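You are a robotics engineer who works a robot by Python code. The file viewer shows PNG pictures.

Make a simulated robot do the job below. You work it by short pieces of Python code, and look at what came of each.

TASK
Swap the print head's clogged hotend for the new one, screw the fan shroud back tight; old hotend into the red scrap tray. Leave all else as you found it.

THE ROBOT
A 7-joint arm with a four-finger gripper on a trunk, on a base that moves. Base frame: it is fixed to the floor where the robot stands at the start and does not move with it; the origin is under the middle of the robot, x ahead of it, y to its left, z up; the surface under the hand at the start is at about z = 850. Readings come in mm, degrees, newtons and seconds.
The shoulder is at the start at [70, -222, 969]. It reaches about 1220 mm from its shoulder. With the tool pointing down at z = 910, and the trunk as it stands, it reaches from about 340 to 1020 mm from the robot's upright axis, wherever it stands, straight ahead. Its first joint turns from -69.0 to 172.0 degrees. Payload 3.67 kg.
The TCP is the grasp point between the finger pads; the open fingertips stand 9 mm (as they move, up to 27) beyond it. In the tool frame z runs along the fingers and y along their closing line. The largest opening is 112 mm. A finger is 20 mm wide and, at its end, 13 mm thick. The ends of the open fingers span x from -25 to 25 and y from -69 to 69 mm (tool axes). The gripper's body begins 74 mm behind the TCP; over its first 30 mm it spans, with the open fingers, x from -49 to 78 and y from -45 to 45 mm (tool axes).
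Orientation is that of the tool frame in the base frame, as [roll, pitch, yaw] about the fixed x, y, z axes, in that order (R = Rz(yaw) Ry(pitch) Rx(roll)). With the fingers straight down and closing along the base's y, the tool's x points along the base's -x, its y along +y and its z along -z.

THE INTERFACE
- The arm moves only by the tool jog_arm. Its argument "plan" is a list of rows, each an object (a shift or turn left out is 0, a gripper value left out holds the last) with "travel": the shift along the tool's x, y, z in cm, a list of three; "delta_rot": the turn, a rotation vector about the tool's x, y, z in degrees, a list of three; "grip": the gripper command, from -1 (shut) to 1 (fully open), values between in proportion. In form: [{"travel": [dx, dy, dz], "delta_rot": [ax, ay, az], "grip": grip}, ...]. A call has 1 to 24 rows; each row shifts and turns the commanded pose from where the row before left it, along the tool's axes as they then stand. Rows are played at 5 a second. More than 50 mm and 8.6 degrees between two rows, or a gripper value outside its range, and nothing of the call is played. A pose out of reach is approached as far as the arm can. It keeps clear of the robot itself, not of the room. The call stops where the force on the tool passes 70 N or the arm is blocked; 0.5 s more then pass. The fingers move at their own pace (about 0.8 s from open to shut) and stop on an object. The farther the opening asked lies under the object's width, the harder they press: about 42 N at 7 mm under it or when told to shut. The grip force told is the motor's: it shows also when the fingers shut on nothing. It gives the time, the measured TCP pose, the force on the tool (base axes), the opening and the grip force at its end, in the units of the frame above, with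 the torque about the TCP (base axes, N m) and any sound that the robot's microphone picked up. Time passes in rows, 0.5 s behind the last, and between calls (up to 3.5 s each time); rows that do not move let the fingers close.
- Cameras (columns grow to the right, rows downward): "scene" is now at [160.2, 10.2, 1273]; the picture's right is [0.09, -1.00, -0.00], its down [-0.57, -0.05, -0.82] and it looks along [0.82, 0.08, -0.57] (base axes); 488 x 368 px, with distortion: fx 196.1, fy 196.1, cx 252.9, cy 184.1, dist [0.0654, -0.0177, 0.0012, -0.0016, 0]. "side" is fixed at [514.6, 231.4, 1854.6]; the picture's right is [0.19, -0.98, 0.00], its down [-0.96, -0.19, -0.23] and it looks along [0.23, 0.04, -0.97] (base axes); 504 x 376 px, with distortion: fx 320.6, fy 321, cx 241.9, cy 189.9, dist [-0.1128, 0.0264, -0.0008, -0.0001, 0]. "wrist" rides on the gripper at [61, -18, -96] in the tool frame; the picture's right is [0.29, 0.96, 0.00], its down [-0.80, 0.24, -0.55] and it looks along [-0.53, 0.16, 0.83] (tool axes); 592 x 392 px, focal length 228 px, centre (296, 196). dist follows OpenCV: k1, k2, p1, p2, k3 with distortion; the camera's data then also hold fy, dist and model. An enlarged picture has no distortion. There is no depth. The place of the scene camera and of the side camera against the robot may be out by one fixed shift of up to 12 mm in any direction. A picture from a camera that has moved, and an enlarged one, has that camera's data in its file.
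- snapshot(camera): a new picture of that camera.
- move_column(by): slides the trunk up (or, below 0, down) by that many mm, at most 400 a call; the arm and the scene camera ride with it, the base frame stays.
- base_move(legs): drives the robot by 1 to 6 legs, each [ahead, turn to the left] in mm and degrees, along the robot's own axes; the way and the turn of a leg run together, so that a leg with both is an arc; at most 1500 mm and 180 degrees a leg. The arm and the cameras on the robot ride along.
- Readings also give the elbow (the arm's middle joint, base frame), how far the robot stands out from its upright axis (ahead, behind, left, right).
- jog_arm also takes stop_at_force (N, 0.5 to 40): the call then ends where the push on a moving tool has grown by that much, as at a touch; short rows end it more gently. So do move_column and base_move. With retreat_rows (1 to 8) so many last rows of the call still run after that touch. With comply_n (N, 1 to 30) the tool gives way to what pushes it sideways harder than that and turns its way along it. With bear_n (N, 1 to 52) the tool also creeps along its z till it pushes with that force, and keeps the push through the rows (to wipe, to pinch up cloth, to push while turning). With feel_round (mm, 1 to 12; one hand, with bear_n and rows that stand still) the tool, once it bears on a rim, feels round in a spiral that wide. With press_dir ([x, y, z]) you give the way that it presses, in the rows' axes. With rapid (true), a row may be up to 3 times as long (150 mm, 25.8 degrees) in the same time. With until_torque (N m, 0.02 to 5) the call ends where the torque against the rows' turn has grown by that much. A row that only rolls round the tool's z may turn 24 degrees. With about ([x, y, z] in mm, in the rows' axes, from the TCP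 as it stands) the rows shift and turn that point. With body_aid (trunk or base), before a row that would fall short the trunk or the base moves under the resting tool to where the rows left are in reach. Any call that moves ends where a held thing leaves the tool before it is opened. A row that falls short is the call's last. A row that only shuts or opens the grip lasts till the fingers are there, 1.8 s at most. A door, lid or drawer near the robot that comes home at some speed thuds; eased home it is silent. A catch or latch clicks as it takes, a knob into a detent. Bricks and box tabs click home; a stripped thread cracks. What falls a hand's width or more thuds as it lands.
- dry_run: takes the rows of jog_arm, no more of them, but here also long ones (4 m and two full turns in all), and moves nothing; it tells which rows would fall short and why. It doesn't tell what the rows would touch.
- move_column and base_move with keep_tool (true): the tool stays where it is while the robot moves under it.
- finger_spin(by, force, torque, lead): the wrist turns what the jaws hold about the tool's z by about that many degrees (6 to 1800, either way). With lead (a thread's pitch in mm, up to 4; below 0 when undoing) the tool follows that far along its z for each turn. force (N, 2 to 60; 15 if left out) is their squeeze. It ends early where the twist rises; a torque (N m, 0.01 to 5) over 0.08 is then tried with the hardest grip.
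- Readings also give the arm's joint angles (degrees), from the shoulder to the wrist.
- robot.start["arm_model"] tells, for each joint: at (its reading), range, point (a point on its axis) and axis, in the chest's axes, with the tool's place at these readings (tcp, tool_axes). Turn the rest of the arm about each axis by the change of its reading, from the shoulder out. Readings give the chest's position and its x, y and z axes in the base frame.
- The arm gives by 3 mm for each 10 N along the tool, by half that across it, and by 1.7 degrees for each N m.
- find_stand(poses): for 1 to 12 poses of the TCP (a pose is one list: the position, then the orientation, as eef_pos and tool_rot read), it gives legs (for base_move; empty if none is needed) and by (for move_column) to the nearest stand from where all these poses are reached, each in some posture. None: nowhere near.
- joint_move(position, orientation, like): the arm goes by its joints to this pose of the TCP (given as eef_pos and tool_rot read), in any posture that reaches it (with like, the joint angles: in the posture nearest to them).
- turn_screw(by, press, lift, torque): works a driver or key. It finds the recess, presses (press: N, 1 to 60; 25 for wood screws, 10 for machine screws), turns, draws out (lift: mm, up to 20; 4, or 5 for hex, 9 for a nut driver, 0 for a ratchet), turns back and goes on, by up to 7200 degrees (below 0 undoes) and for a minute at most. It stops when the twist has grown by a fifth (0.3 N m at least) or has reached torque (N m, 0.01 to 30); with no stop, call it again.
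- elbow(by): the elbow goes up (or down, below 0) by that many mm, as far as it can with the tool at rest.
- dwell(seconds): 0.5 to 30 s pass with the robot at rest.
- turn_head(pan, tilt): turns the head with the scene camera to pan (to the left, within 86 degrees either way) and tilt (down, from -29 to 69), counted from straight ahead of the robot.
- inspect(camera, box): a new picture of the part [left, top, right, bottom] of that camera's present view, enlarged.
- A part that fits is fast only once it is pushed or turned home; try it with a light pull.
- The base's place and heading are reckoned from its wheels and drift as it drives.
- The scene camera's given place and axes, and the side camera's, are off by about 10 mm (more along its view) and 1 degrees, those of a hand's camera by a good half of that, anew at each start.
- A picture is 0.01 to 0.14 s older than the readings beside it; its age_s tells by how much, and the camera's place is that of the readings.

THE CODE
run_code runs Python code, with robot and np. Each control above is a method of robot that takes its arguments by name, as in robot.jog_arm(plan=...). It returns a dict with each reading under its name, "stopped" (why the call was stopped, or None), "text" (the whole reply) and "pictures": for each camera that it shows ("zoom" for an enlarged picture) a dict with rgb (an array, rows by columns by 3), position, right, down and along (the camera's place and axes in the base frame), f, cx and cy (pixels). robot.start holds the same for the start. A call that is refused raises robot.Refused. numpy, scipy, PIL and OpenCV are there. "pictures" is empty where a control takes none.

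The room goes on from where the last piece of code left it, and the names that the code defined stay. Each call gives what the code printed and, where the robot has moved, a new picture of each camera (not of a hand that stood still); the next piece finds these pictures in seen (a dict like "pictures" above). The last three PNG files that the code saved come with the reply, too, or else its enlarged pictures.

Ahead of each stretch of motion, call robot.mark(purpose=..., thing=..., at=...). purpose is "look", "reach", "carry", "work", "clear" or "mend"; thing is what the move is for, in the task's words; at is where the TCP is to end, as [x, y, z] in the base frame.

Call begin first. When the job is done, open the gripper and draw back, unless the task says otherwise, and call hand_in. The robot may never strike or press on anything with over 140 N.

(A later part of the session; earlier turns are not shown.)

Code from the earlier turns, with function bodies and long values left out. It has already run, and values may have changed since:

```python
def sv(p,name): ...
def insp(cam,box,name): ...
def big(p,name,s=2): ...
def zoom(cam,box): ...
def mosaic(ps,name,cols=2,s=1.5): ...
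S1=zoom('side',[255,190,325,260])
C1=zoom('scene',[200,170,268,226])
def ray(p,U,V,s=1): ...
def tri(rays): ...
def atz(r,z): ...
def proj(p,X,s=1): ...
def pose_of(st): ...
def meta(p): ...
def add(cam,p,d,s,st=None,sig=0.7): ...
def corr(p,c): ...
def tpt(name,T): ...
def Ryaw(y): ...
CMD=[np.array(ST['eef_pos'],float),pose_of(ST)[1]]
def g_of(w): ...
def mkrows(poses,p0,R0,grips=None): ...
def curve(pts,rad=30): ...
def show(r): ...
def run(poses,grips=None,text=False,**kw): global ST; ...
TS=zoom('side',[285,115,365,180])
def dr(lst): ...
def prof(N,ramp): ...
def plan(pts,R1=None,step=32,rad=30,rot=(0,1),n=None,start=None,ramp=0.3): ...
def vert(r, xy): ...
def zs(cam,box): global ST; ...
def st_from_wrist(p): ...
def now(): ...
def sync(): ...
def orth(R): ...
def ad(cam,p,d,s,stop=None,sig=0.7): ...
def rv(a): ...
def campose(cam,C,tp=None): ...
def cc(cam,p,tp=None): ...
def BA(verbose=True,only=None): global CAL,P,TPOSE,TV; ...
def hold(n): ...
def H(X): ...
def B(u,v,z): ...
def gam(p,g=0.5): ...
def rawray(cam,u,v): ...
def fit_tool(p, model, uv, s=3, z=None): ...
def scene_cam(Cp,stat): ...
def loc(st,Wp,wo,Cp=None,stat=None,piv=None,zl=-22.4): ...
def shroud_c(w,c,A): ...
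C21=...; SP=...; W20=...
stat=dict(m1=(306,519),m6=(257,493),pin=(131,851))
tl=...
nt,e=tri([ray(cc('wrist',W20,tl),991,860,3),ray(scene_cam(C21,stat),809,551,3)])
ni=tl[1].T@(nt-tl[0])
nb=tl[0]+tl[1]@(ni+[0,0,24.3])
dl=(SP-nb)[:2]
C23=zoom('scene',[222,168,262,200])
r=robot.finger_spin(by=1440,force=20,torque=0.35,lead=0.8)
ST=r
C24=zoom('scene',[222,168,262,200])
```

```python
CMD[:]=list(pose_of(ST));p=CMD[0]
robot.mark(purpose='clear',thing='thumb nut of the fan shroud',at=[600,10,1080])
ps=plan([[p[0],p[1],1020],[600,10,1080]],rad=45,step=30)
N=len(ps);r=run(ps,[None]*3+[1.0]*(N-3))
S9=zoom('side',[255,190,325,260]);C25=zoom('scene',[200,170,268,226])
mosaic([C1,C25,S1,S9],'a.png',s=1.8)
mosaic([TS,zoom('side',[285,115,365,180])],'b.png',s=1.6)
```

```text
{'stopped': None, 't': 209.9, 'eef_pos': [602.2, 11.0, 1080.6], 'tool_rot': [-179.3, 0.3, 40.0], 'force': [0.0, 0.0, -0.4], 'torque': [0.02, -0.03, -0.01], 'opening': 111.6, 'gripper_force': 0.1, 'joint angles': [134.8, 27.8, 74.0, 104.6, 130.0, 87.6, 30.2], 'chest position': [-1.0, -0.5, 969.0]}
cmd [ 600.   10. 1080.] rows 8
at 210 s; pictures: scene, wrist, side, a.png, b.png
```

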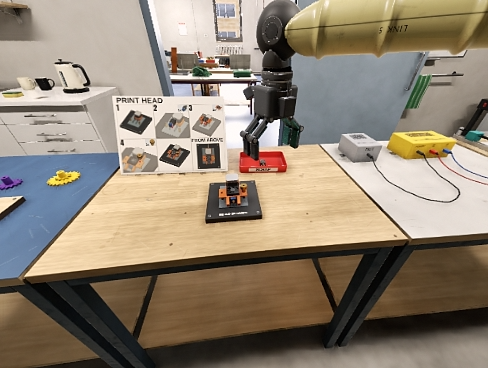

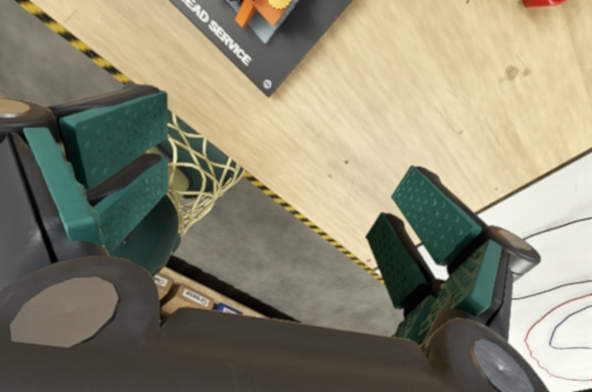

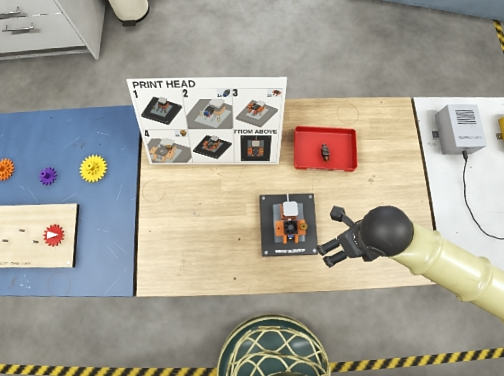

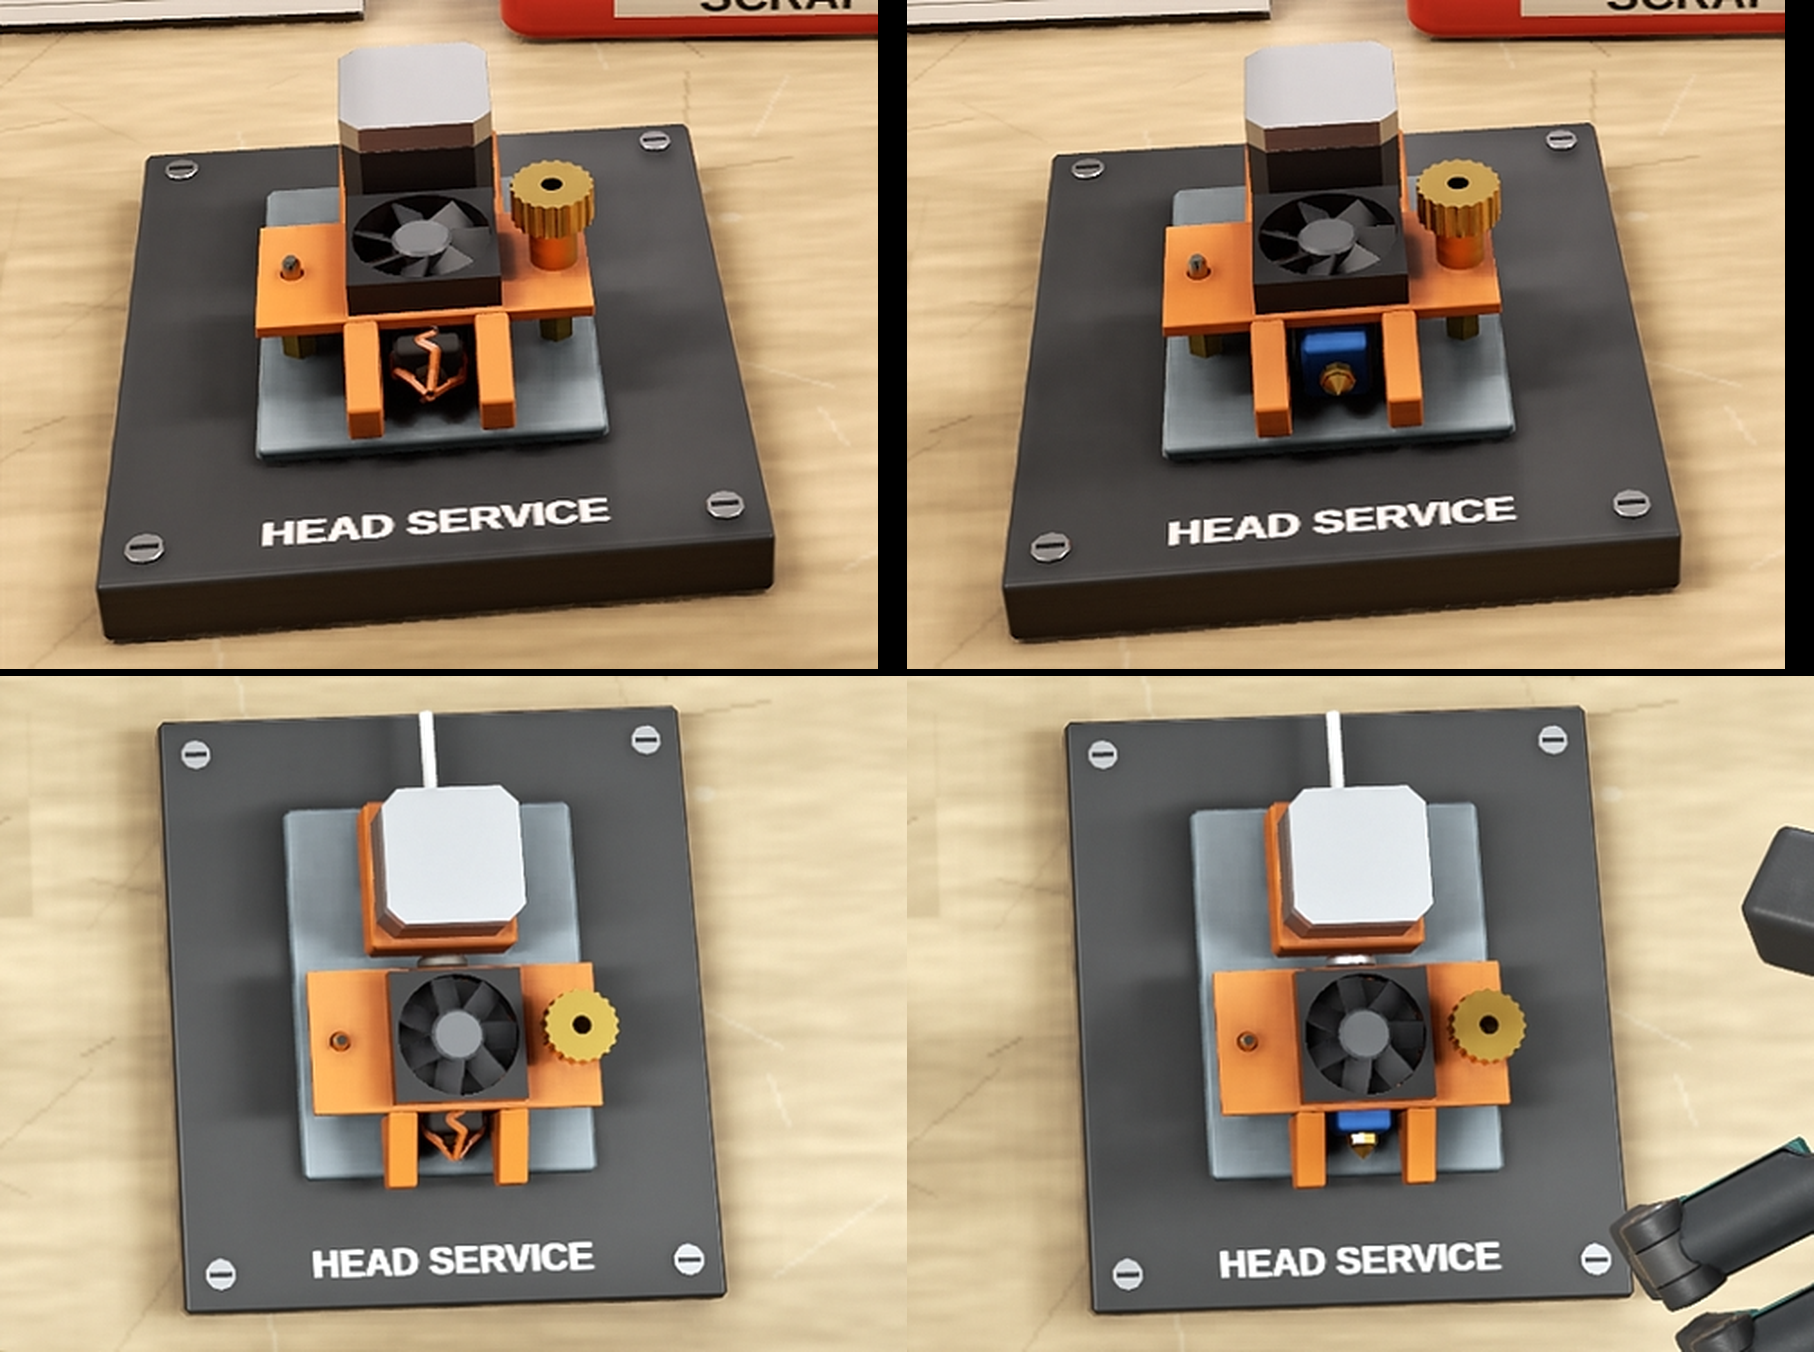

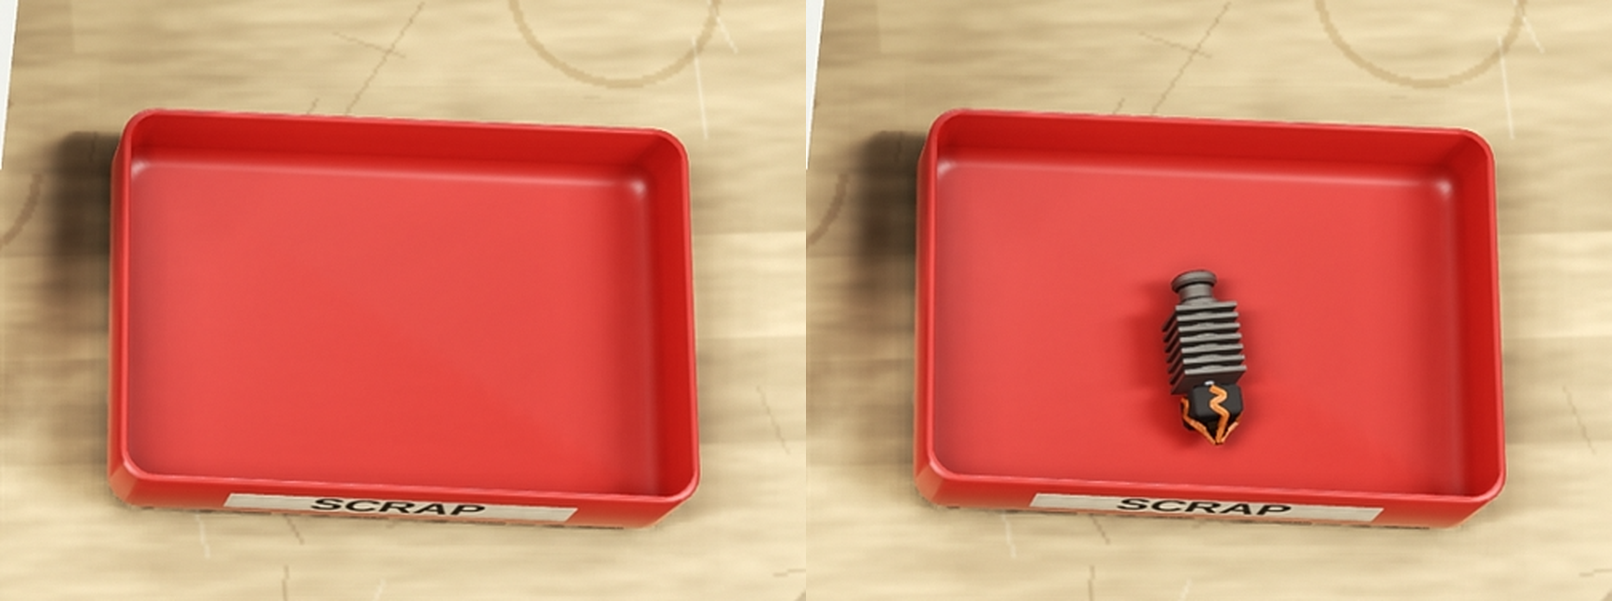

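Request:
hand_in()

```text
Handed in.
```

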